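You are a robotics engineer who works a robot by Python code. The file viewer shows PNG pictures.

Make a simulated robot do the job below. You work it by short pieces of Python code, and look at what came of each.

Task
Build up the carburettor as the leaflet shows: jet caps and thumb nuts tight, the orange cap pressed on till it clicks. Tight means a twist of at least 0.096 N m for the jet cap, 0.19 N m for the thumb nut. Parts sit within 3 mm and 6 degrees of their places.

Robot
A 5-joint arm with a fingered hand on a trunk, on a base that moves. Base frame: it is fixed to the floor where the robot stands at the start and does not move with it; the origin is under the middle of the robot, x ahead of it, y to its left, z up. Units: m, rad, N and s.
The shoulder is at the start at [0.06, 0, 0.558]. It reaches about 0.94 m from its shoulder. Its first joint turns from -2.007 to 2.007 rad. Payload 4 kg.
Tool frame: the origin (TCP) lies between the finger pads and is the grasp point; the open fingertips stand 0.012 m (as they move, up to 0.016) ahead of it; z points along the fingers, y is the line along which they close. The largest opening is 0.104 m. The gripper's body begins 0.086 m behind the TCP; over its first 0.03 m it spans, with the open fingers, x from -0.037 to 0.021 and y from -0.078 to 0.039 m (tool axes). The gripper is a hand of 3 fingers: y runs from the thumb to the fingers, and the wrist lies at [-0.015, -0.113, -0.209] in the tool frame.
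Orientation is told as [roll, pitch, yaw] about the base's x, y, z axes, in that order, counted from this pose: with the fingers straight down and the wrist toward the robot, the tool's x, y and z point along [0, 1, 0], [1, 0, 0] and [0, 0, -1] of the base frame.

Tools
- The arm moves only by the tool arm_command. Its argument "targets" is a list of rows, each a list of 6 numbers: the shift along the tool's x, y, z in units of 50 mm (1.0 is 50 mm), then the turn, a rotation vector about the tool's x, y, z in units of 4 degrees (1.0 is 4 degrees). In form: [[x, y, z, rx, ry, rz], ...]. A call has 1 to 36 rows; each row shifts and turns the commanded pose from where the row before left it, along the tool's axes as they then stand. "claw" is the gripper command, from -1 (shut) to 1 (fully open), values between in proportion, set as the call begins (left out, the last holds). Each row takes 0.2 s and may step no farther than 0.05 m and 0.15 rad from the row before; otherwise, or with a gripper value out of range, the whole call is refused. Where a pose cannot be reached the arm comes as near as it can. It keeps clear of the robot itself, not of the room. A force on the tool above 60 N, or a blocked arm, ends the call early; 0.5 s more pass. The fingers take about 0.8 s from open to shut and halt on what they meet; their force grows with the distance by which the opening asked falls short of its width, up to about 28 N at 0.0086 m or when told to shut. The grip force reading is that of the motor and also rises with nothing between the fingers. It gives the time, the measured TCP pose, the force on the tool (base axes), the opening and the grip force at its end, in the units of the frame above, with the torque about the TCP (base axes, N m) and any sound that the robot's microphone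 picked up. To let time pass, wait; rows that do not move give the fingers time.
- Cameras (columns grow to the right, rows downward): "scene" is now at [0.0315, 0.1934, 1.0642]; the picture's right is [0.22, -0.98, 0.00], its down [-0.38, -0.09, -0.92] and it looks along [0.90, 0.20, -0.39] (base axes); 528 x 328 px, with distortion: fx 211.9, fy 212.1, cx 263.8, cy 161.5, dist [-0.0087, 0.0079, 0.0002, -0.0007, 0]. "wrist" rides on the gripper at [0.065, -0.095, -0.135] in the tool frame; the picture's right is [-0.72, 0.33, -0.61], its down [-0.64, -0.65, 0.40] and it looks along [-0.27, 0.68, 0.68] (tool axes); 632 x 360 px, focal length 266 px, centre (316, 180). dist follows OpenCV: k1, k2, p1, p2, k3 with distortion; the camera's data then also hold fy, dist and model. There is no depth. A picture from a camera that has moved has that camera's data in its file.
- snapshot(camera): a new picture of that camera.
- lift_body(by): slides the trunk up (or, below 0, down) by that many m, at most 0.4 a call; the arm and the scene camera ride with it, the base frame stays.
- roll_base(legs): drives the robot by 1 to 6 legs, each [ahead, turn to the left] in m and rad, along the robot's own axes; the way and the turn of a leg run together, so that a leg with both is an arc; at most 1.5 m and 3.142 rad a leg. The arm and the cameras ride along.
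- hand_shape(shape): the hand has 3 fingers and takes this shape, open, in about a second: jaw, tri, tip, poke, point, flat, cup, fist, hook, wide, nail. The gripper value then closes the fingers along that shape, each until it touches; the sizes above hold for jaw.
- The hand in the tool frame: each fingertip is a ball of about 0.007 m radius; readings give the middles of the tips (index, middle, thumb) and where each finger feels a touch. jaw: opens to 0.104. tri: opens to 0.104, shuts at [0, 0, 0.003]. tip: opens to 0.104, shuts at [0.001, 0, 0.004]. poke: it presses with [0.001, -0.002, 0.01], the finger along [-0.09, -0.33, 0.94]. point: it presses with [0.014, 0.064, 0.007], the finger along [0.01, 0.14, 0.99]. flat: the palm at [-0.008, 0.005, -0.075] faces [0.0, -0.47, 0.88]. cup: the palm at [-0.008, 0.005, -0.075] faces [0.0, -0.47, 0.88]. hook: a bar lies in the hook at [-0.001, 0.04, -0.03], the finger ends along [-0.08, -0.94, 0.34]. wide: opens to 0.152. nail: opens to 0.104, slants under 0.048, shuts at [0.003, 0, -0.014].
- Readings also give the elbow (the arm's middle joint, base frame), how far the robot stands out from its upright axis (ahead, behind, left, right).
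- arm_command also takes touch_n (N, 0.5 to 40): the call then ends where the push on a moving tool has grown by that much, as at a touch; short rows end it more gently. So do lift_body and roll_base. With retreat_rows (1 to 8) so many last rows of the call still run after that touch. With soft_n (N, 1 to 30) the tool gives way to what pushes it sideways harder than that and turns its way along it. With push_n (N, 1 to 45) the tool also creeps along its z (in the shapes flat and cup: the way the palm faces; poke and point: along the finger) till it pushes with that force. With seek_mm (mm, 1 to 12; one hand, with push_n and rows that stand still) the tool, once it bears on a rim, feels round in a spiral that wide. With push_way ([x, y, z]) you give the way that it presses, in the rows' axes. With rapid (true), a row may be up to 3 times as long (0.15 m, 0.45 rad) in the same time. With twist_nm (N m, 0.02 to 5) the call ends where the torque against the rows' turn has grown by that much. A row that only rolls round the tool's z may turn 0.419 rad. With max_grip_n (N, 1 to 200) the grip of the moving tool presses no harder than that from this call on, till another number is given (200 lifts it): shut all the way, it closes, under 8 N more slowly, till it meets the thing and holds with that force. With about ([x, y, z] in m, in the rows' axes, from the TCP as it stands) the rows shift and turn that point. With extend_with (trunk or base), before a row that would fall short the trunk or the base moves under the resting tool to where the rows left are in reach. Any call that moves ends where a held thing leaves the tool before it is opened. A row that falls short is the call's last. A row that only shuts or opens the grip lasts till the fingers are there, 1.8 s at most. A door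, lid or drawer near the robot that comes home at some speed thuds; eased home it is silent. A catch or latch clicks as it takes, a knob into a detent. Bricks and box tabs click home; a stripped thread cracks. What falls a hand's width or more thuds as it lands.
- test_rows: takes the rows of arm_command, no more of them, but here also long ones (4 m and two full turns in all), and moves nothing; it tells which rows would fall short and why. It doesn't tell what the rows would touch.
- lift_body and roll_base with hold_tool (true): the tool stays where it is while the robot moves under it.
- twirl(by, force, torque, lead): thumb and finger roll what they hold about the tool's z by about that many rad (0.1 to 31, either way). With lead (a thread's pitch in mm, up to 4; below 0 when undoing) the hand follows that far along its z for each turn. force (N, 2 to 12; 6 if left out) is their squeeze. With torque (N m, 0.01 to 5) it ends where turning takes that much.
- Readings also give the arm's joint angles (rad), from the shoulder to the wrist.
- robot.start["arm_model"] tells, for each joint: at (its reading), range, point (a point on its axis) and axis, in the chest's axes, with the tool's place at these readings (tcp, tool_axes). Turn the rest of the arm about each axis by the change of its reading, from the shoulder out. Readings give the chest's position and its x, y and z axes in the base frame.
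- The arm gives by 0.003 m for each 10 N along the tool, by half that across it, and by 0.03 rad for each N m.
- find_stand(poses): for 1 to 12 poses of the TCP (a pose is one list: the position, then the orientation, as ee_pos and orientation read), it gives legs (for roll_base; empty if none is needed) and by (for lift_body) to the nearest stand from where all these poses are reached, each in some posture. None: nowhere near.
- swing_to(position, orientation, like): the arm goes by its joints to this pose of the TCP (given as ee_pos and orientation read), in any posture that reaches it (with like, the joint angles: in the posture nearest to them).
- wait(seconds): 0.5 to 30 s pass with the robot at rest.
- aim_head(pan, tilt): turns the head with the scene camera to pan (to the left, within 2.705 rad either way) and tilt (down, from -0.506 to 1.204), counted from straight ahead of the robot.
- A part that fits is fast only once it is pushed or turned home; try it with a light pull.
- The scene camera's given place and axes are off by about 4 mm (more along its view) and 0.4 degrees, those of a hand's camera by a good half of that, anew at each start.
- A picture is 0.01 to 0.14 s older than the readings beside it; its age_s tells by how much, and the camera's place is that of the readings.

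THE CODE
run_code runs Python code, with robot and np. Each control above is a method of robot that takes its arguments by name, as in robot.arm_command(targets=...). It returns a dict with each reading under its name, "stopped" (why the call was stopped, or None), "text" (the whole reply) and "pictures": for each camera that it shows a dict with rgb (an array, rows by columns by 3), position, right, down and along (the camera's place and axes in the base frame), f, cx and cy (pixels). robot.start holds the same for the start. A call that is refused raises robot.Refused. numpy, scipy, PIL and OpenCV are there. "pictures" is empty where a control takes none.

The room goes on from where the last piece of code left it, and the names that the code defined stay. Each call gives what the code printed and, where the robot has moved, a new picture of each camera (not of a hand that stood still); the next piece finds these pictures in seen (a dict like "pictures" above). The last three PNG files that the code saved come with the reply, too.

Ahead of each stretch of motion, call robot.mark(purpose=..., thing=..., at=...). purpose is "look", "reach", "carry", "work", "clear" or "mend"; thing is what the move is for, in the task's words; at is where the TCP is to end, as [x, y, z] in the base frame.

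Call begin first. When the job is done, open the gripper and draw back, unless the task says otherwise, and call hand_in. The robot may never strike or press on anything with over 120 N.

Request:
begin()

```text
The code runs in /workdir/runs/start0.
time: 0.0
ee_pos: [0.1352, 0.2807, 1.2121]
orientation: [0.176, -0.989, 1.109]
force: [-0.5, -0.7, -0.6]
wrist_torque: [0.0, 0.0, -0.05]
gripper_width: 0.1037
grip_force: 0.0
shape: jaw
fingertips: [[0.0064, 0.0578, 0.0031], [-0.0112, 0.0589, 0.0039], [-0.0001, -0.0593, 0.0021]]
joint angles: [-1.248, -0.311, 0.0, 0.761, 0.0, 1.047, 0.096]
elbow: [0.0373, -0.0637, 0.8913]
trunk travel left (down, up): [-0.071, 0.919]
robot x, y, heading: [-0.0016, 0.0026, -0.0]
stands out: [0.286, 0.286, 0.326, 0.326]
chest position: [0.0005, 0.0001, 0.5585]
chest axes: [[1.0, 0.0, 0.0], [0.0, 1.0, 0.0], [0.0, 0.0, 1.0]]
head pan, tilt: [0.22, 0.401]
at 0 s; pictures: scene, wrist
```

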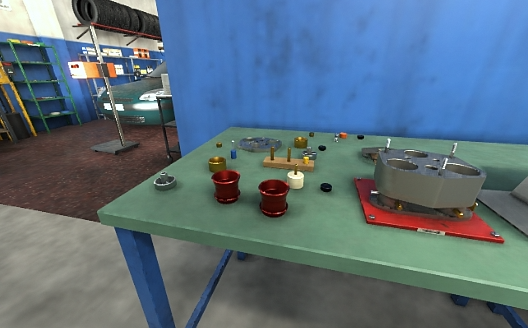

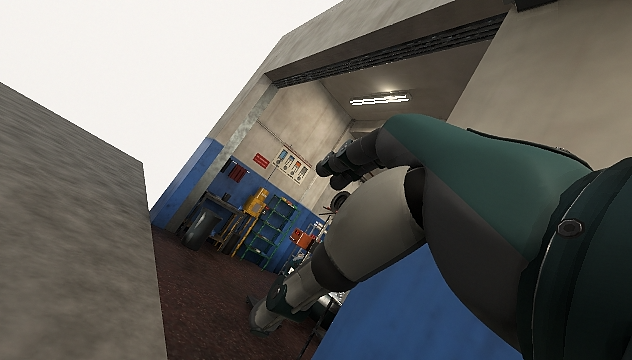

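```python
import pprint
from PIL import Image
for k,v in robot.start.items():
    if k=='pictures':
        for c,p in v.items():
            print(c,{a:b for a,b in p.items() if a!='rgb'})
    else: print(k, v)
print([m for m in dir(robot) if not m.startswith('_')])
im=Image.fromarray(robot.start['pictures']['scene']['rgb'])
im.resize((1584,984),Image.LANCZOS).save('a.png')
```

```text
stopped None
text time: 0.0
ee_pos: [0.1352, 0.2807, 1.2121]
orientation: [0.176, -0.989, 1.109]
force: [-0.5, -0.7, -0.6]
wrist_torque: [0.0, 0.0, -0.05]
gripper_width: 0.1037
grip_force: 0.0
shape: jaw
fingertips: [[0.0064, 0.0578, 0.0031], [-0.0112, 0.0589, 0.0039], [-0.0001, -0.0593, 0.0021]]
joint angles: [-1.248, -0.311, 0.0, 0.761, 0.0, 1.047, 0.096]
elbow: [0.0373, -0.0637, 0.8913]
trunk travel left (down, up): [-0.071, 0.919]
robot x, y, heading: [-0.0016, 0.0026, -0.0]
stands out: [0.286, 0.286, 0.326, 0.326]
chest position: [0.0005, 0.0001, 0.5585]
chest axes: [[1.0, 0.0, 0.0], [0.0, 1.0, 0.0], [0.0, 0.0, 1.0]]
head pan, tilt: [0.22, 0.401]
time 0.0
ee_pos [0.1352, 0.2807, 1.2121]
orientation [0.176, -0.989, 1.109]
force [-0.5, -0.7, -0.6]
wrist_torque [0.0, 0.0, -0.05]
gripper_width 0.1037
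grip_force 0.0
shape jaw
fingertips [[0.0064, 0.0578, 0.0031], [-0.0112, 0.0589, 0.0039], [-0.0001, -0.0593, 0.0021]]
joint angles [-1.248, -0.311, 0.0, 0.761, 0.0, 1.047, 0.096]
elbow [0.0373, -0.0637, 0.8913]
trunk travel left (down, up) [-0.071, 0.919]
robot x, y, heading [-0.0016, 0.0026, -0.0]
stands out [0.286, 0.286, 0.326, 0.326]
chest position [0.0005, 0.0001, 0.5585]
chest axes [[1.0, 0.0, 0.0], [0.0, 1.0, 0.0], [0.0, 0.0, 1.0]]
head pan, tilt [0.22, 0.401]
scene {'position': array([0.0315, 0.1934, 1.0642]), 'right': array([ 0.2184, -0.9759,  0.    ]), 'down': array([-0.3808, -0.0853, -0.9207]), 'along': array([ 0.8985,  0.2011, -0.3903]), 'f': 211.9, 'cx': 263.8, 'cy': 161.5, 'fy': 212.1, 'dist': array([-0.0087,  0.0079,  0.0002, -0.0007,  0.    ]), 'model': 'radial', 'age_s': 0.121}
wrist {'position': array([0.0218, 0.1452, 1.2111]), 'right': array([ 0.6302, -0.5629,  0.5347]), 'down': array([ 0.5311, -0.1897, -0.8258]), 'along': array([0.5663, 0.8044, 0.1794]), 'f': 266.1, 'cx': 316.0, 'cy': 180.0, 'age_s': 0.13}
arm_model {'at': [-1.24791, -0.30997, 0.0, 0.76166, 0.0, 1.04737, 0.09634], 'range': [[-1.95477, 1.95477], [-0.31416, 2.70526], [0.0, 0.0], [0.03491, 2.56563], [0.0, 0.0], [-2.00713, 2.00713], [-3.00197, 3.00197]], 'point': [[0.06, 0.0, -0.1], [0.06, 0.0, 0.0], [0.0502, -0.0295, 0.097], [0.0385, -0.0645, 0.3346], [0.0435, -0.0494, 0.453], [0.0769, 0.0504, 0.67], [0.0991, 0.1167, 0.675]], 'axis': [[0.0, 0.0, -1.0], [-0.9483, 0.3173, 0.0], [0.0, 0.0, 0.0], [-0.9483, 0.3173, 0.0], [0.0, 0.0, 0.0], [-0.9483, 0.3173, 0.0], [0.3165, 0.9459, 0.0716]], 'slides': [False, False, False, False, False, False, False], 'tcp': [0.1347, 0.2812, 0.6533], 'tool_axes': [[-0.9461, 0.3093, 0.0959], [0.2452, 0.4909, 0.836], [0.2115, 0.8145, -0.5403]]}
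['Refused', 'start']
at 0 s; pictures: a.png
```

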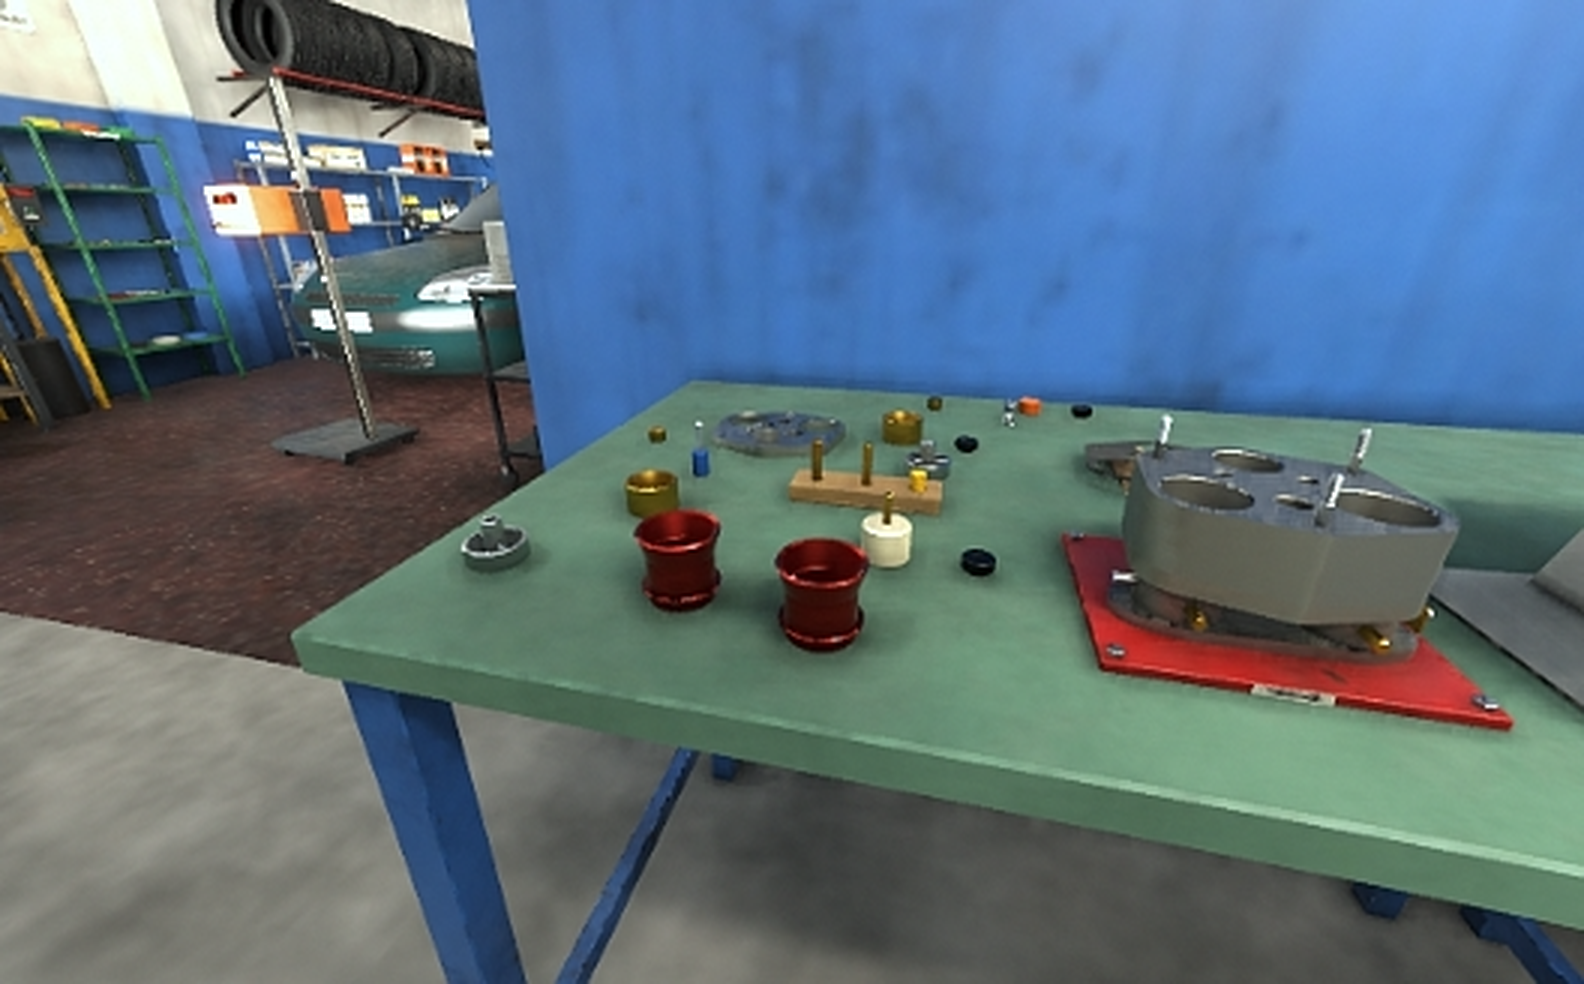

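```python
P={}
P['s0']=robot.start['pictures']['scene']
robot.mark(purpose='look',thing='leaflet',at=robot.start['ee_pos'])
r=robot.aim_head(pan=-0.6,tilt=0.4)
print(r['text'])
p=robot.snapshot(camera='scene')['pictures']['scene']; P['s1']=p
print({a:b for a,b in p.items() if a!='rgb'})
Image.fromarray(p['rgb']).resize((1584,984),Image.LANCZOS).save('a.png')
```

```text
time: 1.6
ee_pos: [0.1352, 0.2807, 1.2121]
orientation: [0.176, -0.989, 1.109]
force: [-0.2, 0.1, -0.7]
wrist_torque: [-0.02, -0.01, -0.02]
gripper_width: 0.1037
grip_force: 0.0
shape: jaw
fingertips: [[0.0064, 0.0578, 0.0031], [-0.0112, 0.0589, 0.0039], [-0.0001, -0.0593, 0.0021]]
joint angles: [-1.248, -0.311, 0.0, 0.761, 0.0, 1.047, 0.096]
elbow: [0.0373, -0.0637, 0.8913]
trunk travel left (down, up): [-0.071, 0.919]
robot x, y, heading: [-0.0016, 0.0026, -0.0]
stands out: [0.286, 0.286, 0.326, 0.326]
chest position: [0.0005, 0.0001, 0.5585]
chest axes: [[1.0, 0.0, 0.0], [0.0, 1.0, 0.0], [0.0, 0.0, 1.0]]
head pan, tilt: [-0.599, 0.401]
{'position': array([0.0175, 0.1201, 1.0642]), 'right': array([-0.5635, -0.8261,  0.    ]), 'down': array([-0.3224,  0.2199, -0.9207]), 'along': array([ 0.7606, -0.5188, -0.3902]), 'f': 211.9, 'cx': 263.8, 'cy': 161.5, 'fy': 212.1, 'dist': array([-0.0087,  0.0079,  0.0002, -0.0007,  0.    ]), 'model': 'radial', 'age_s': 0.139}
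at 2 s; pictures: scene, wrist, a.png
```

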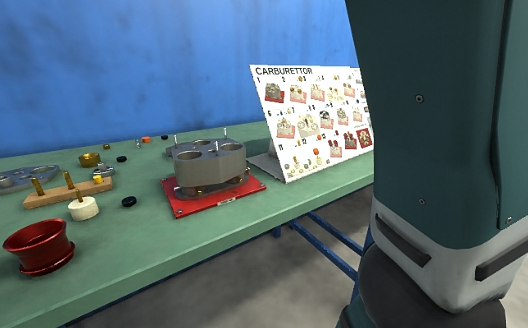

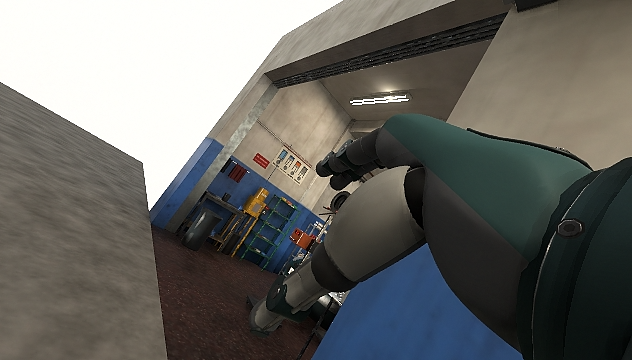

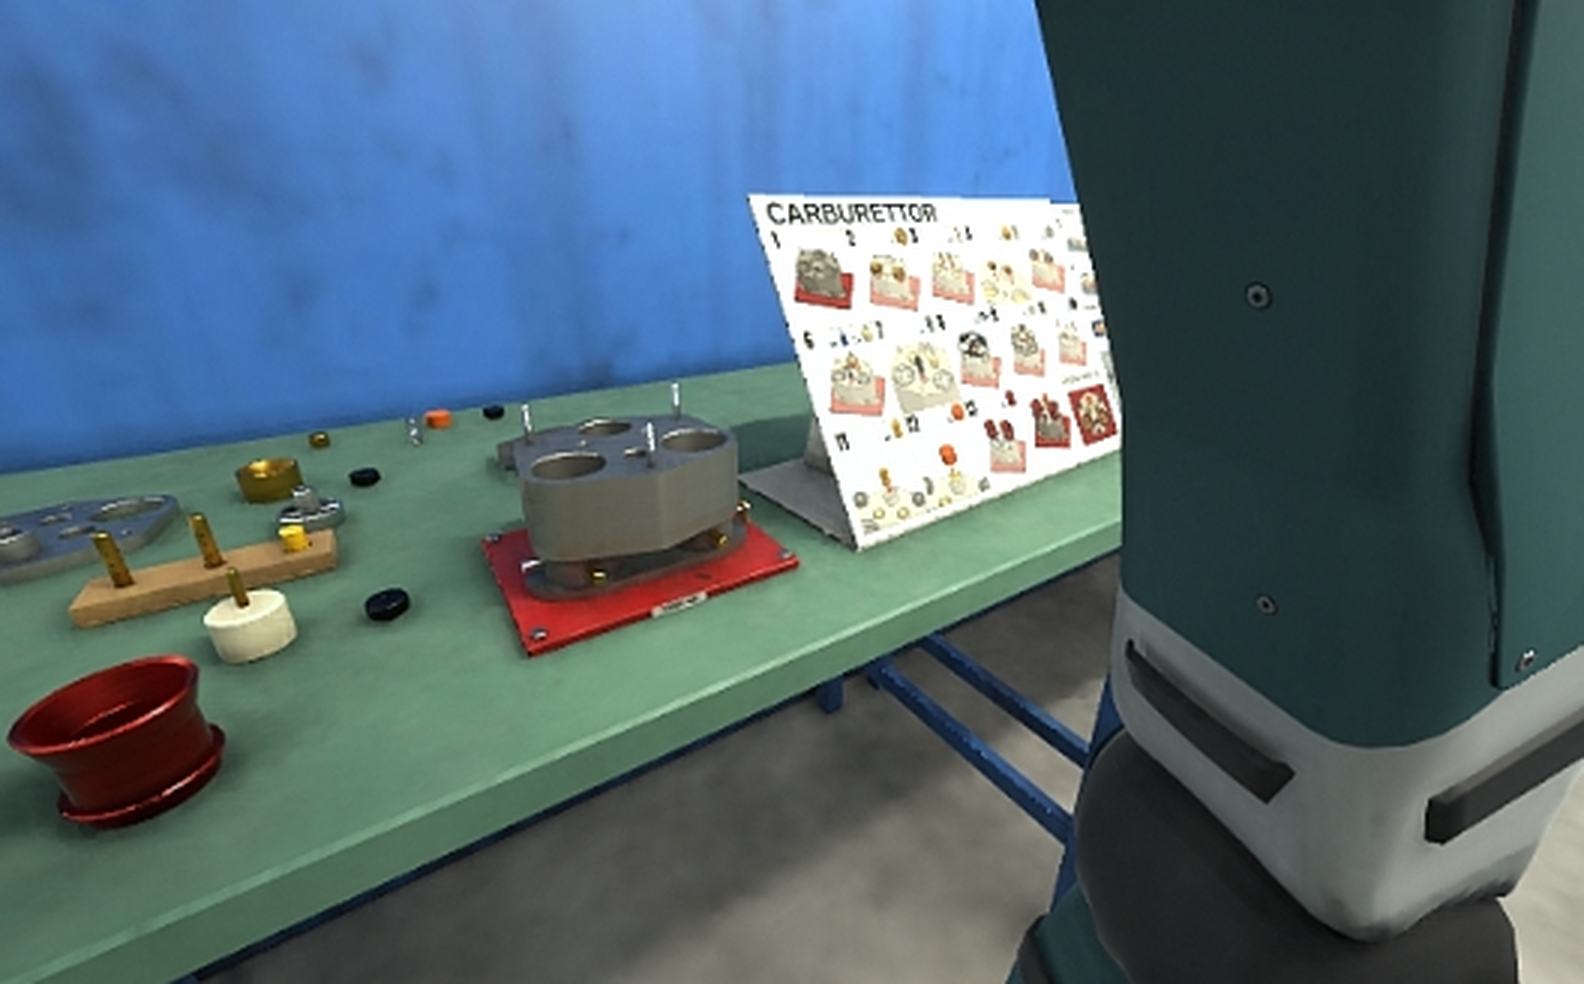

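```python
import cv2, pickle
from scipy.spatial.transform import Rotation as Rot
from scipy.optimize import least_squares
np.set_printoptions(precision=4,suppress=True,linewidth=150)
def camR(p): return np.array([p['right'],p['down'],p['along']]).T
def ray(p,u,v):
    K=np.array([[p['f'],0,p['cx']],[0,p.get('fy',p['f']),p['cy']],[0,0,1.]])
    d=p.get('dist',None)
    xy=cv2.undistortPoints(np.array([[[u,v]]],float),K,None if d is None else np.array(d,float))[0,0]
    r=camR(p)@np.array([xy[0],xy[1],1]); return r/np.linalg.norm(r)
def proj(p,X):
    X=np.atleast_2d(np.array(X,float)); c=(X-p['position'])@camR(p)
    x=c[:,0]/c[:,2]; y=c[:,1]/c[:,2]
    d=p.get('dist',None)
    if d is not None:
        r2=x*x+y*y; k=1+d[0]*r2+d[1]*r2**2+d[4]*r2**3
        x,y=x*k+2*d[2]*x*y+d[3]*(r2+2*x*x), y*k+d[2]*(r2+2*y*y)+2*d[3]*x*y
    return np.stack([p['f']*x+p['cx'],p.get('fy',p['f'])*y+p['cy']],1)
def onz(p,u,v,z):
    r=ray(p,u,v); return p['position']+r*(z-p['position'][2])/r[2]
def tri(obs):
    A=np.zeros((3,3));b=np.zeros(3)
    for p,u,v in obs:
        r=ray(p,u,v);M=np.eye(3)-np.outer(r,r);A+=M;b+=M@p['position']
    X=np.linalg.solve(A,b)
    return X,[np.round(proj(p,X)[0]-[u,v],1).tolist() for p,u,v in obs]
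def t3(p,u,v): return (p,(u+.5)/3-.5,(v+.5)/3-.5)
pairs={'plate FL':((1102,668),(530,655)),'plate FR':((1510,725),(798,565)),'plate BL':((1063,536),(482,540)),'stud back L':((1166,416),(526,406)),'stud R':((1367,430),(675,384)),'stud front':((1338,476),(651,424)),'nut':((978,560),(387,603)),'orange':((1030,406),(438,418)),'float tip':((889,493),(233,568))}
for k,(a,b) in pairs.items(): print(k,*tri([t3(P['s0'],*a),t3(P['s1'],*b)]))
```

```text
plate FL [0.4    0.07   0.7955] [[0.1, -0.3], [0.0, 0.3]]
plate FR [ 0.3889 -0.1388  0.8018] [[0.0, -0.0], [0.0, 0.0]]
plate BL [0.582  0.0662 0.8002] [[0.1, -0.4], [0.1, 0.5]]
stud back L [0.5424 0.0189 0.9255] [[-0.0, 0.2], [-0.0, -0.2]]
stud R [ 0.5254 -0.1024  0.9291] [[0.0, -0.1], [0.0, 0.1]]
stud front [ 0.4339 -0.0417  0.9265] [[0.1, -0.5], [0.0, 0.4]]
nut [0.5193 0.1433 0.7992] [[-0.0, 0.1], [-0.0, -0.1]]
orange [1.0055 0.0477 0.8037] [[-0.0, -0.0], [-0.0, 0.0]]
float tip [0.5383 0.2216 0.8453] [[0.0, -0.1], [0.0, 0.2]]
at 2 s; pictures: none, as the robot has not moved
```

```python
AM=robot.start['arm_model']
JI=[0,1,3,5,6]
R0=np.array([[0,1,0],[1,0,0],[0,0,-1.]]).T
def ori2R(o): return Rot.from_euler('xyz',o).as_matrix()@R0
def R2ori(R): return Rot.from_matrix(R@R0.T).as_euler('xyz')
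print(ori2R(robot.start['orientation']).T, np.array(AM['tool_axes']))
def fk_chest(q5):
    R=np.array(AM['tool_axes']).T.copy(); u,s,vt=np.linalg.svd(R); R=u@vt
    p=np.array(AM['tcp'])
    pts={i:np.array(AM['point'][i]) for i in JI}
    for k in range(4,-1,-1):
        i=JI[k]; a=np.array(AM['axis'][i]); a=a/np.linalg.norm(a); c=np.array(AM['point'][i])
        M=Rot.from_rotvec(a*(q5[k]-AM['at'][i])).as_matrix()
        p=c+M@(p-c); R=M@R
        for j in JI[k+1:]: pts[j]=c+M@(pts[j]-c)
    return p,R,pts
print(fk_chest([0,0,0,0,0]))
z=0.79
for k,uv in {'BL':(860,550),'BR vis':(1120,450)}.items(): print(k,onz(*t3(P['s1'],*uv),z))
for k,uv in {'tFL':(297,632),'tBL':(692,381),'tF r':(1580,880),'tB r':(1580,436)}.items(): print(k,onz(*t3(P['s0'],*uv),z))
for k,uv in {'TL':(750,196),'TR':(1080,205)}.items():
    for zz in (1.0,1.02,1.03,1.04): print(k,onz(*t3(P['s1'],*uv),zz))
print(ray(*t3(P['s1'],750,196)),ray(*t3(P['s1'],1080,205)))
```

```text
[[-0.9466  0.3077  0.0962]
 [ 0.2448  0.492   0.8355]
 [ 0.2097  0.8144 -0.541 ]] [[-0.9461  0.3093  0.0959]
 [ 0.2452  0.4909  0.836 ]
 [ 0.2115  0.8145 -0.5403]]
(array([0.0952, 0.0151, 0.9294]), array([[ 0.0001, -0.7986,  0.6019],
       [ 1.    ,  0.0001, -0.    ],
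       [-0.    ,  0.6019,  0.7986]]), {0: array([ 0.06,  0.  , -0.1 ]), 1: array([0.06, 0.  , 0.  ]), 3: array([ 0.0973, -0.0001,  0.3394]), 5: array([ 0.0599, -0.    ,  0.694 ]), 6: array([ 0.0599, -0.    ,  0.7641])})
BL [ 0.3963 -0.2113  0.79  ]
BR vis [ 0.4122 -0.6556  0.79  ]
tFL [0.323  0.6223 0.79  ]
tBL [1.0943 0.617  0.79  ]
tF r [ 0.2994 -0.1079  0.79  ]
tB r [ 1.0624 -0.6656  0.79  ]
TL [-2.0465  1.3517  1.    ]
TL [-1.4035  0.9681  1.02  ]
TL [-1.082   0.7762  1.03  ]
TL [-0.7605  0.5844  1.04  ]
TR [-2.4298  3.8674  1.    ]
TR [-1.6674  2.7     1.02  ]
TR [-1.2862  2.1163  1.03  ]
TR [-0.905   1.5326  1.04  ]
[ 0.8584 -0.5122  0.0267] [ 0.5467 -0.8372  0.0143]
at 2 s; pictures: none, as the robot has not moved
```

```python
robot.mark(purpose='look',thing='leaflet',at=[0.135,0.281,1.53])
r=robot.lift_body(by=0.32)
print(r['text'])
p=robot.snapshot(camera='scene')['pictures']['scene']; P['s2']=p
print({a:b for a,b in p.items() if a!='rgb'})
Image.fromarray(p['rgb']).resize((1584,984),Image.LANCZOS).save('a.png')
```

```text
time: 6.0
ee_pos: [0.1345, 0.2814, 1.5312]
orientation: [0.176, -0.989, 1.109]
force: [0.1, 0.1, -0.2]
wrist_torque: [0.01, 0.03, 0.0]
gripper_width: 0.1037
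grip_force: 0.0
shape: jaw
fingertips: [[0.0064, 0.0578, 0.0031], [-0.0112, 0.0589, 0.0039], [-0.0001, -0.0593, 0.0021]]
joint angles: [-1.248, -0.304, 0.0, 0.747, 0.0, 1.056, 0.096]
elbow: [0.0371, -0.0604, 1.2135]
trunk travel left (down, up): [-0.391, 0.599]
robot x, y, heading: [-0.0016, 0.0026, -0.0]
stands out: [0.286, 0.286, 0.326, 0.326]
chest position: [-0.001, -0.0008, 0.8778]
chest axes: [[1.0, 0.0, 0.0], [0.0, 1.0, 0.0001], [0.0, -0.0001, 1.0]]
head pan, tilt: [-0.599, 0.401]
{'position': array([0.0174, 0.1199, 1.3823]), 'right': array([-0.5636, -0.8261, -0.0001]), 'down': array([-0.3223,  0.22  , -0.9207]), 'along': array([ 0.7606, -0.5189, -0.3903]), 'f': 211.9, 'cx': 263.8, 'cy': 161.5, 'fy': 212.1, 'dist': array([-0.0087,  0.0079,  0.0002, -0.0007,  0.    ]), 'model': 'radial', 'age_s': 0.116}
at 6 s; pictures: scene, wrist, a.png
```

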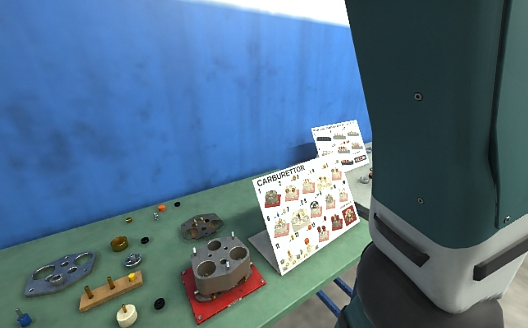

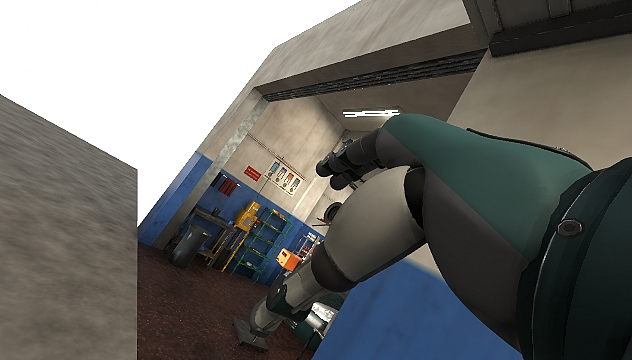

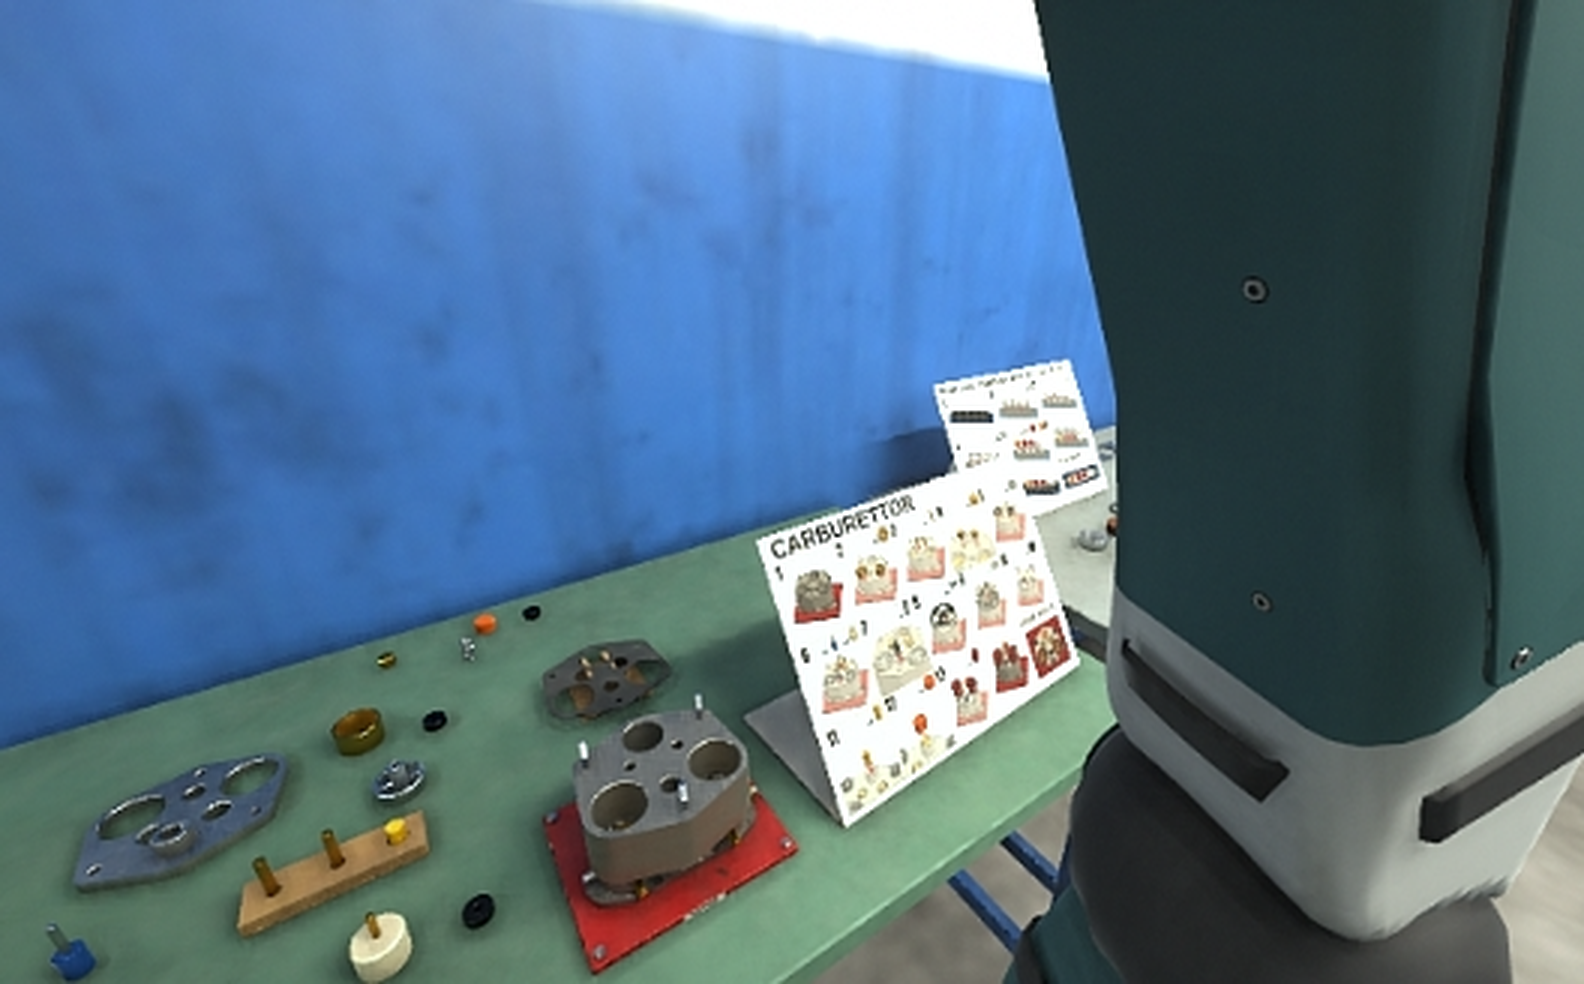

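```python
LC={}
for k,(a,b) in {'BL':((860,550),(845,827)),'TL':((750,196),(757,541)),'plFL':((530,655),(595,973)),'plFR':((798,565),(799,848)),'sBL':((526,406),(582,743)),'sR':((675,384),(697,697)),'sF':((651,424),(682,784)),'orange':((438,418),(485,623)),'nut':((387,603),(479,910))}.items():
    X,e=tri([t3(P['s1'],*a),t3(P['s2'],*b)]); LC[k]=X; print(k,X,e)
BR=onz(*t3(P['s2'],1081,663),LC['BL'][2]); print(BR)
TR=BR+LC['TL']-LC['BL']; print(TR,proj(P['s2'],TR)*3,proj(P['s1'],TR)*3)
ws=robot.start['pictures']['wrist']; Rt=ori2R(robot.start['orientation'])
CAMp=Rt.T@(ws['position']-np.array(robot.start['ee_pos'])); CAMR=Rt.T@camR(ws)
print(CAMp,CAMR.T)
```

```text
BL [ 0.3641 -0.1821  0.8137] [[-0.3, -0.0], [0.3, 0.0]]
TL [ 0.5087 -0.1725  1.0795] [[-0.2, -0.0], [0.2, 0.0]]
plFL [0.374  0.0724 0.8144] [[0.5, -0.2], [-0.4, 0.2]]
plFR [ 0.3732 -0.1293  0.8125] [[0.5, -0.0], [-0.4, -0.0]]
sBL [0.4925 0.0288 0.9383] [[-0.1, 0.0], [0.1, -0.0]]
sR [ 0.4861 -0.0848  0.9398] [[-0.1, -0.0], [0.1, -0.0]]
sF [ 0.3979 -0.0271  0.9393] [[-0.3, 0.0], [0.2, -0.0]]
orange [0.9313 0.0526 0.8234] [[0.2, -0.0], [-0.1, 0.0]]
nut [0.4765 0.1405 0.8217] [[0.5, -0.2], [-0.3, 0.2]]
[ 0.3807 -0.6118  0.8137]
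[ 0.5254 -0.6022  1.0795] [[1015.2939  452.8907]] [[1051.8631  201.6784]]
[ 0.0656 -0.0953 -0.1336] [[-0.7183  0.3241 -0.6155]
 [-0.6406 -0.6532  0.4037]
 [-0.2713  0.6843  0.6768]]
at 6 s; pictures: none, as the robot has not moved
```

```python
from scipy.optimize import minimize
from scipy.ndimage import distance_transform_edt as edt, map_coordinates
def nearR(M):
    u,s,vt=np.linalg.svd(M); return u@vt
CAMR=nearR(CAMR)
S={'r':r}
def chest(rd=None):
    rd=rd or S['r']; return np.array(rd['chest position']), nearR(np.array(rd['chest axes']).T)
def fk(q,rd=None):
    c,Rc=chest(rd); p,R,pts=fk_chest(q); return c+Rc@p,Rc@R,{k:c+Rc@v for k,v in pts.items()}
def q5(rd=None):
    rd=rd or S['r']; return np.array(rd['joint angles'])[JI]
LO=np.array([AM['range'][i][0] for i in JI]);HI=np.array([AM['range'][i][1] for i in JI])
def wcam(p,R):
    C=R@CAMR; return dict(position=p+R@CAMp,right=C[:,0],down=C[:,1],along=C[:,2],f=266.1,cx=316.,cy=180.)
mask=np.zeros((360,632),np.uint8)
cv2.fillPoly(mask,[np.array([(315,160),(385,113),(470,122),(632,172),(632,360),(470,360),(430,250),(330,300),(262,338),(246,310),(328,200)])],1)
free=np.pad(1-mask,300); SD=edt(free)-edt(1-free)
def sdist(uv): 
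    uv=np.clip(uv,-299,[930,658]); return map_coordinates(SD,[uv[:,1]+300,uv[:,0]+300],order=1)
O=LC['BL'];U=BR-O;V=LC['TL']-O;N=np.cross(U,V);N/=np.linalg.norm(N);print(N)
HP=np.array([[0.006,0.066,0.011],[-0.011,0.066,0.011],[0,-0.066,0.01],[0.024,0.074,-0.04],[-0.028,0.074,-0.04],[0.085,-0.095,-0.135],[-0.05,-0.113,-0.209],[0.03,-0.113,-0.209],[-0.04,0.04,-0.09]])
def cost(q,u0,u1,v0,v1,verbose=False):
    p,R,pts=fk(q); c=wcam(p,R)
    g=np.array([O+U*a+V*b for a in np.linspace(u0,u1,5) for b in np.linspace(v0,v1,6)])
    dep=(g-c['position'])@c['along']
    if dep.min()<0.03: return 1e3-dep.min()*100
    uv=proj(c,g); du=(proj(c,g+U/np.linalg.norm(U)*.001)-uv); dv=(proj(c,g+V/np.linalg.norm(V)*.001)-uv)
    sm=np.array([np.linalg.svd(np.array([a,b]),compute_uv=False)[1] for a,b in zip(du,dv)])
    out=np.maximum(0,4-sdist(uv))
    H=p+HP@R.T; cl=((H-O)@N).min(); zc=H[:,2].min()
    if verbose: print('res',sm.min(),sm.mean(),'out',out.max(),'clear',cl,zc,'p',p,'q',q)
    return -np.log(sm).mean()*3+0.01*out.mean()*5+200*max(0,0.045-cl)+200*max(0,0.9-zc)+10*np.sum(np.maximum(0,LO+.05-q)+np.maximum(0,q-HI+.05))
rng=np.random.default_rng(0)
best={}
for nm,reg in {'L':(0.02,0.45,0.02,0.9),'M':(0.3,0.7,0.02,0.9),'R':(0.58,0.98,0.02,0.9)}.items():
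    res=[]
    for t in range(8):
        q0=np.array([rng.uniform(0.4,1.4),rng.uniform(-0.2,.6),rng.uniform(1,2.2),rng.uniform(-.5,1.2),rng.uniform(-2.5,2.5)])
        o=minimize(cost,q0,args=reg,method='Nelder-Mead',options=dict(maxfev=500)); res.append((o.fun,o.x))
    res.sort(key=lambda a:a[0]); best[nm]=res
    print(nm)
    for f,x in res[:4]: print(round(f,2),end=' '); cost(x,*reg,verbose=True)
```

```text
[-0.8773 -0.0341  0.4787]
L
0.93 res 0.37961607862008456 0.903057342632109 out 54.66592544979068 clear 0.04500303417935955 0.9657809881458304 p [ 0.4059 -0.2111  1.0241] q [ 0.5247 -0.2327  1.8318  1.3039  2.9508]
0.97 res 0.4606611562169006 0.746128562368241 out 0.027644891613419986 clear 0.05331577701303744 1.1176578398594073 p [ 0.4149 -0.3167  1.1479] q [ 0.6689 -0.0643  1.37    1.1539 -1.1865]
1.21 res 0.27156489135867984 0.8839684116259519 out 121.66939954494399 clear 0.04506962921430258 0.9836292003619234 p [ 0.3687 -0.3161  1.0206] q [0.8373 0.0849 1.4656 1.359  0.1137]
1.36 res 0.3419177329145935 0.8662013930140039 out 164.81942036464983 clear 0.07350378185341927 1.028694859021192 p [ 0.3436 -0.3608  1.0639] q [ 0.9031  0.1427  1.2716  1.4427 -0.3893]
M
0.5 res 0.39583084948704933 1.0041930285716165 out 70.86695461828467 clear 0.10660344751400849 1.000679076387173 p [ 0.3378 -0.4091  1.0317] q [ 1.002  -0.2188  1.9643  0.4173 -0.0014]
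0.69 res 0.3621264678327233 1.045520600756482 out 160.05238027040383 clear 0.04539003556344232 1.0114152592588195 p [ 0.378  -0.4415  1.0249] q [ 0.9482  0.1142  1.4929  0.8819 -0.3467]
0.69 res 0.4551747267331053 1.0193898371576329 out 130.26018600476533 clear 0.045000092671287746 1.0209770485928402 p [ 0.3709 -0.432   1.0322] q [ 0.9186 -0.0362  1.7162  0.627  -0.7726]
0.92 res 0.6977136046111404 0.9831174264115838 out 76.35957574681228 clear 0.04500286988389006 0.9300842980137283 p [ 0.3666 -0.4201  1.0136] q [ 0.8942 -0.222   2.273  -0.038  -2.9146]
R
0.67 res 0.33507693315626325 1.046558236315377 out 125.68888981303297 clear 0.062179251071562185 0.9994126188527496 p [ 0.3761 -0.544   1.0195] q [ 1.0559  0.2734  1.3627  0.6938 -0.1797]
0.84 res 0.32863841203624494 0.9616143645963284 out 136.253223282521 clear 0.08527812506460329 0.9495852563211917 p [ 0.3446 -0.4826  0.9697] q [ 1.0942 -0.004   1.9448  0.2567  0.6197]
0.86 res 0.38162594089089436 0.9259643896067178 out 84.1734644257995 clear 0.08857134830848494 0.9462151028794885 p [ 0.3354 -0.4581  0.9851] q [ 1.0938 -0.1072  2.0416  0.3468  1.5398]
0.86 res 0.5666312711058197 0.982385530808342 out 60.37415472716438 clear 0.045000131670038315 0.9681641652514393 p [ 0.3637 -0.5866  1.0259] q [ 1.0342  0.4133  1.1351  1.0157 -2.1799]
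at 6 s; pictures: none, as the robot has not moved
```

```python
p00,R00,pts00=fk_chest([0,0,0,0,0])
def rotm(ax,a):
    return Rot.from_rotvec(np.outer(a,ax)).as_matrix()
AX0=[np.array([0,0,-1.]),np.array([0,1.,0]),np.array([0,1.,0]),np.array([0,1.,0]),np.array([0,0,1.])]
PT0=[pts00[i] for i in JI]
def fkv(Q,rd=None):
    Q=np.atleast_2d(Q); n=len(Q); p=np.tile(p00,(n,1)); R=np.tile(R00,(n,1,1))
    for k in range(4,-1,-1):
        M=rotm(AX0[k],Q[:,k]); p=PT0[k]+np.einsum('nij,nj->ni',M,p-PT0[k]); R=M@R
    c,Rc=chest(rd); return c+p@Rc.T,Rc@R
qq=np.array([.5,.3,1.2,.4,1.]);print(fkv(qq),fk(qq)[:2])
def costv(Q,reg,verbose=False,clr=0.045):
    u0,u1,v0,v1=reg
    p,R=fkv(Q); C=R@CAMR; cp=p+R@CAMp
    g=np.array([O+U*a+V*b for a in np.linspace(u0,u1,5) for b in np.linspace(v0,v1,6)])
    def pr(g):
        c=np.einsum('nmi,nij->nmj',g[None]-cp[:,None],C); return c[...,:2]/np.maximum(c[...,2:],0.01)*266.1+[316,180],c[...,2]
    uv,dep=pr(g); du=pr(g+U/np.linalg.norm(U)*.001)[0]-uv; dv=pr(g+V/np.linalg.norm(V)*.001)[0]-uv
    sm=np.linalg.svd(np.stack([du,dv],-1),compute_uv=False)[...,1].clip(.01,2)
    out=np.maximum(0,4-sdist(uv.reshape(-1,2))).reshape(len(p),-1)
    H=p[:,None]+np.einsum('nij,mj->nmi',R,HP); cl=((H-O)@N).min(1); zc=H[...,2].min(1)
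    if verbose: print('res',sm.min().round(2),sm.mean().round(2),'out',out.max().round(),'clear',cl,zc,'p',p,'q',Q)
    return -np.log(sm).mean(1)*3+0.15*out.mean(1)+200*np.maximum(0,clr-cl)+200*np.maximum(0,0.88-zc)+100*np.maximum(0,0.03-dep).mean(1)
from scipy.optimize import differential_evolution as DE
for nm,reg in {'L':(0.02,0.5,0.02,0.9),'R':(0.5,0.98,0.02,0.9),'TL':(0.02,0.58,0.33,0.9),'TR':(0.45,0.98,0.33,0.9),'BL':(0.02,0.58,0.02,0.55),'BR':(0.45,0.98,0.02,0.55)}.items():
    print(nm)
    for rr in [(-2.9,-1),(-1,1),(1,2.9)]:
        o=DE(lambda X:costv(X.T,reg),[(0.2,1.5),(-.28,1.2),(0.3,2.5),(-1.5,1.95),rr],vectorized=True,updating='deferred',popsize=20,maxiter=80,polish=False,seed=1)
        print(round(o.fun,2),end=' '); costv(o.x,reg,True)
```

```text
(array([[ 0.6982, -0.307 ,  1.1713]]), array([[[ 0.4978,  0.3001,  0.8137],
        [ 0.3437, -0.9297,  0.1326],
        [ 0.7963,  0.2137, -0.5659]]])) (array([ 0.6982, -0.307 ,  1.1712]), array([[ 0.4978,  0.3   ,  0.8137],
       [ 0.3437, -0.9297,  0.1325],
       [ 0.7963,  0.2137, -0.5659]]))
L
0.79 res 0.66 0.77 out 1.0 clear [0.0454] [1.1333] p [[ 0.4442 -0.1859  1.1801]] q [ 0.3591 -0.2799  1.5465  1.1218 -1.8096]
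0.78 res 0.34 0.86 out 4.0 clear [0.0783] [1.0417] p [[ 0.3651 -0.3161  1.0611]] q [ 0.8309 -0.2792  1.8489  0.7804 -0.0437]
0.95 res 0.33 0.84 out 2.0 clear [0.1377] [1.0089] p [[ 0.3223 -0.2414  1.0574]] q [ 0.8438 -0.2742  1.7514  1.4473  1.4477]
R
1.07 res 0.41 0.74 out 2.0 clear [0.0465] [1.0833] p [[ 0.4073 -0.4894  1.1141]] q [ 0.8978  0.1564  1.2954  0.8472 -1.3997]
1.01 res 0.32 0.81 out 3.0 clear [0.1385] [1.0462] p [[ 0.3288 -0.4814  1.0753]] q [ 1.0827 -0.036   1.6453  0.5848 -0.0578]
0.96 res 0.31 0.84 out 2.0 clear [0.1063] [0.9855] p [[ 0.3442 -0.4195  1.0314]] q [1.0468 0.0632 1.5162 1.1967 1.3749]
TL
0.52 res 0.78 0.84 out 1.0 clear [0.0451] [1.1511] p [[ 0.46   -0.1788  1.2032]] q [ 0.3302 -0.2784  1.5186  1.0954 -2.0259]
0.45 res 0.38 0.98 out 3.0 clear [0.0527] [1.0179] p [[ 0.3852 -0.3147  1.0405]] q [ 0.8004 -0.274   1.9241  0.6517  0.0108]
0.42 res 0.49 0.92 out 1.0 clear [0.1715] [1.0394] p [[ 0.2989 -0.2498  1.0874]] q [ 0.9121 -0.279   1.6676  1.5355  1.3964]
TR
0.71 res 0.41 0.88 out 0.0 clear [0.0454] [1.0796] p [[ 0.3974 -0.4643  1.0893]] q [ 0.8942 -0.0583  1.7369  0.3469 -1.1588]
0.58 res 0.34 0.96 out 0.0 clear [0.0939] [1.0024] p [[ 0.3659 -0.4709  1.0387]] q [ 1.0227 -0.0619  1.8424  0.2893  0.0553]
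0.27 res 0.44 0.99 out 0.0 clear [0.0748] [0.9484] p [[ 0.3596 -0.3815  0.9963]] q [ 0.9741 -0.1335  1.8949  0.8311  1.6026]
BL
0.81 res 0.48 0.8 out 2.0 clear [0.0452] [1.01] p [[ 0.3666 -0.3142  1.0426]] q [ 0.7252 -0.2788  1.9005  0.7905 -1.3246]
0.59 res 0.44 0.88 out 1.0 clear [0.1905] [0.9823] p [[ 0.2577 -0.3232  1.034 ]] q [1.1185 0.0602 1.4672 1.7299 0.9995]
0.41 res 0.52 0.92 out 3.0 clear [0.1806] [0.9668] p [[ 0.2498 -0.2717  1.014 ]] q [ 1.0732 -0.2718  1.8552  1.4351  1.1735]
BR
0.83 res 0.39 0.85 out 0.0 clear [0.0454] [0.9974] p [[ 0.3495 -0.4615  1.0065]] q [ 0.9587 -0.1213  2.0536  0.0644 -1.1812]
0.36 res 0.52 0.94 out 0.0 clear [0.1752] [0.9668] p [[ 0.2639 -0.4601  1.0142]] q [1.2263 0.3195 1.1835 1.5763 0.9966]
0.25 res 0.45 1.0 out 1.0 clear [0.0995] [0.8871] p [[ 0.293  -0.3915  0.9318]] q [ 1.1132 -0.1201  2.019   0.7937  1.3861]
at 6 s; pictures: none, as the robot has not moved
```

```python
def j7(q): 
    a=np.zeros(7);a[JI]=q;return a.tolist()
def upd(r,show=True):
    S['r']=r
    if show: print('t',r['time'],'pos',r['ee_pos'],'ori',r['orientation'],'F',r['force'],'T',r['wrist_torque'],'w',r['gripper_width'],'g',r['grip_force'],'stop',r['stopped'])
    return r
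def pose(rd=None):
    rd=rd or S['r']; return np.array(rd['ee_pos']),ori2R(rd['orientation'])
def swingq(q):
    p,R,_=fk(q); return upd(robot.swing_to(position=p.tolist(),orientation=R2ori(R).tolist(),like=j7(q)))
def snap(name,cam='wrist'):
    p=robot.snapshot(camera=cam)['pictures'][cam]; p=dict(p); p['rd']={k:v for k,v in S['r'].items() if k!='pictures'}; P[name]=p; return p
def rectplane(p,O,U,V,res):
    W=int(np.linalg.norm(U)*res);H=int(np.linalg.norm(V)*res)
    a,b=np.meshgrid((np.arange(W)+.5)/W,1-(np.arange(H)+.5)/H)
    X=O+a[...,None]*U+b[...,None]*V
    uv=proj(p,X.reshape(-1,3)).reshape(H,W,2).astype(np.float32)
    return cv2.remap(p['rgb'],uv[...,0],uv[...,1],cv2.INTER_CUBIC)
qTL=np.array([0.9121,-0.27,1.66,1.5355,1.3964])
robot.mark(purpose='look',thing='leaflet',at=fk(qTL)[0].tolist())
r=swingq(qTL); print(r['text'])
p=snap('L1')
Image.fromarray(rectplane(p,O,U,V,3500)).save('a.png')
```

```text
t 10.2 pos [0.3008, -0.2518, 1.0875] ori [0.261, 0.59, -2.158] F [0.1, -0.3, 0.3] T [0.07, 0.03, -0.02] w 0.1037 g 0.1 stop None
time: 10.2
ee_pos: [0.3008, -0.2518, 1.0875]
orientation: [0.261, 0.59, -2.158]
force: [0.1, -0.3, 0.3]
wrist_torque: [0.07, 0.03, -0.02]
gripper_width: 0.1037
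grip_force: 0.1
shape: jaw
fingertips: [[0.0064, 0.0578, 0.0031], [-0.0112, 0.0589, 0.0039], [-0.0001, -0.0593, 0.0021]]
joint angles: [0.915, -0.271, 0.0, 1.656, 0.0, 1.536, 1.393]
elbow: [0.0272, 0.0385, 1.2165]
trunk travel left (down, up): [-0.391, 0.599]
robot x, y, heading: [-0.0016, 0.0026, -0.0]
stands out: [0.342, 0.286, 0.326, 0.326]
chest position: [-0.001, -0.0008, 0.8779]
chest axes: [[1.0, 0.0, -0.0001], [0.0, 1.0, 0.0001], [0.0001, -0.0001, 1.0]]
head pan, tilt: [-0.599, 0.401]
at 10 s; pictures: scene, wrist, a.png
```

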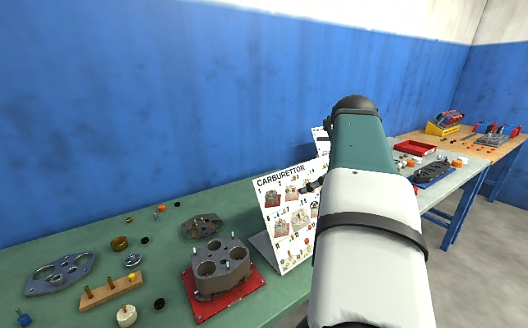

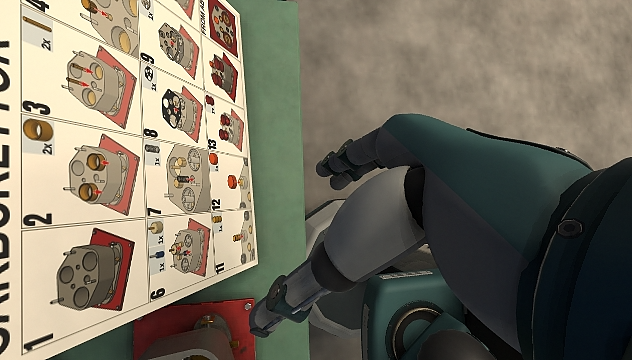

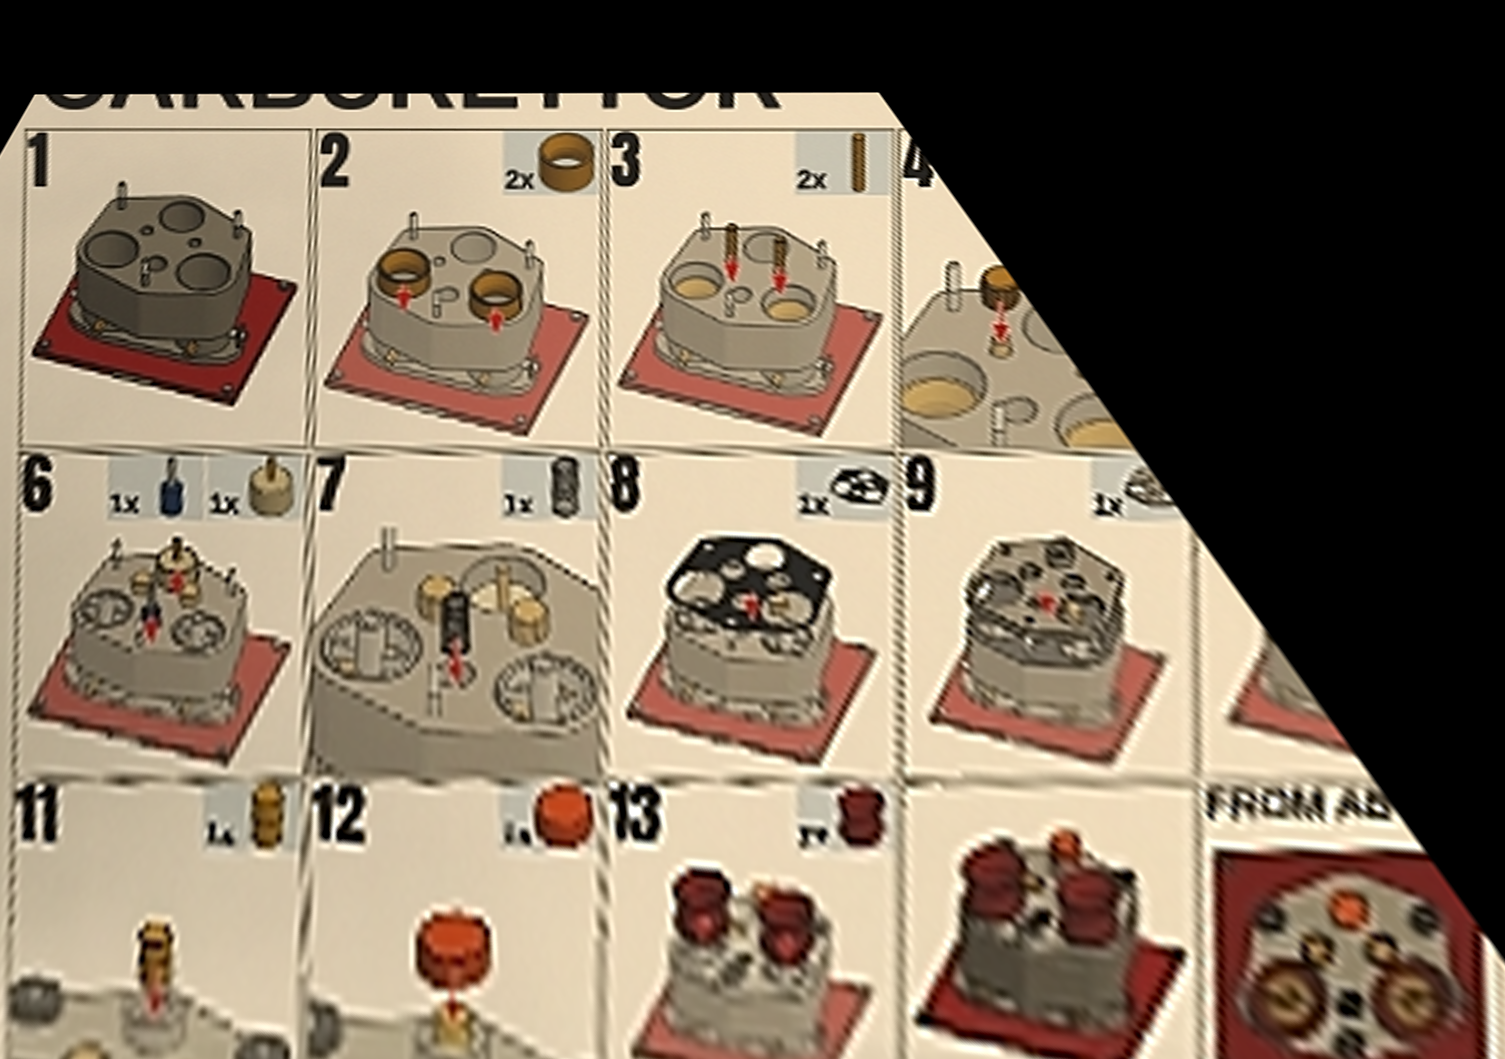

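```python
qTR=np.array([0.9741,-0.1335,1.8949,0.8311,1.6026]); qBR=np.array([1.1132,-0.1201,2.019,0.7937,1.3861])
robot.mark(purpose='look',thing='leaflet',at=fk(qTR)[0].tolist())
swingq(qTR); p=snap('L2')
Image.fromarray(rectplane(p,O+0.35*U,U*.67,V,4000)).save('a.png')
robot.mark(purpose='look',thing='leaflet',at=fk(qBR)[0].tolist())
swingq(qBR); p=snap('L3')
Image.fromarray(rectplane(p,O-0.05*V,U*1.02,V*.75,3600)).save('b.png')
```

```text
t 11.7 pos [0.3616, -0.3813, 0.9969] ori [0.657, 0.555, -2.194] F [0.3, -1.0, 0.5] T [0.02, 0.0, -0.02] w 0.1037 g 0.1 stop None
t 12.8 pos [0.2932, -0.3912, 0.9323] ori [0.507, 0.498, -2.218] F [0.1, -0.5, -0.3] T [0.03, -0.01, 0.01] w 0.1037 g 0.1 stop None
at 13 s; pictures: scene, wrist, a.png, b.png
```

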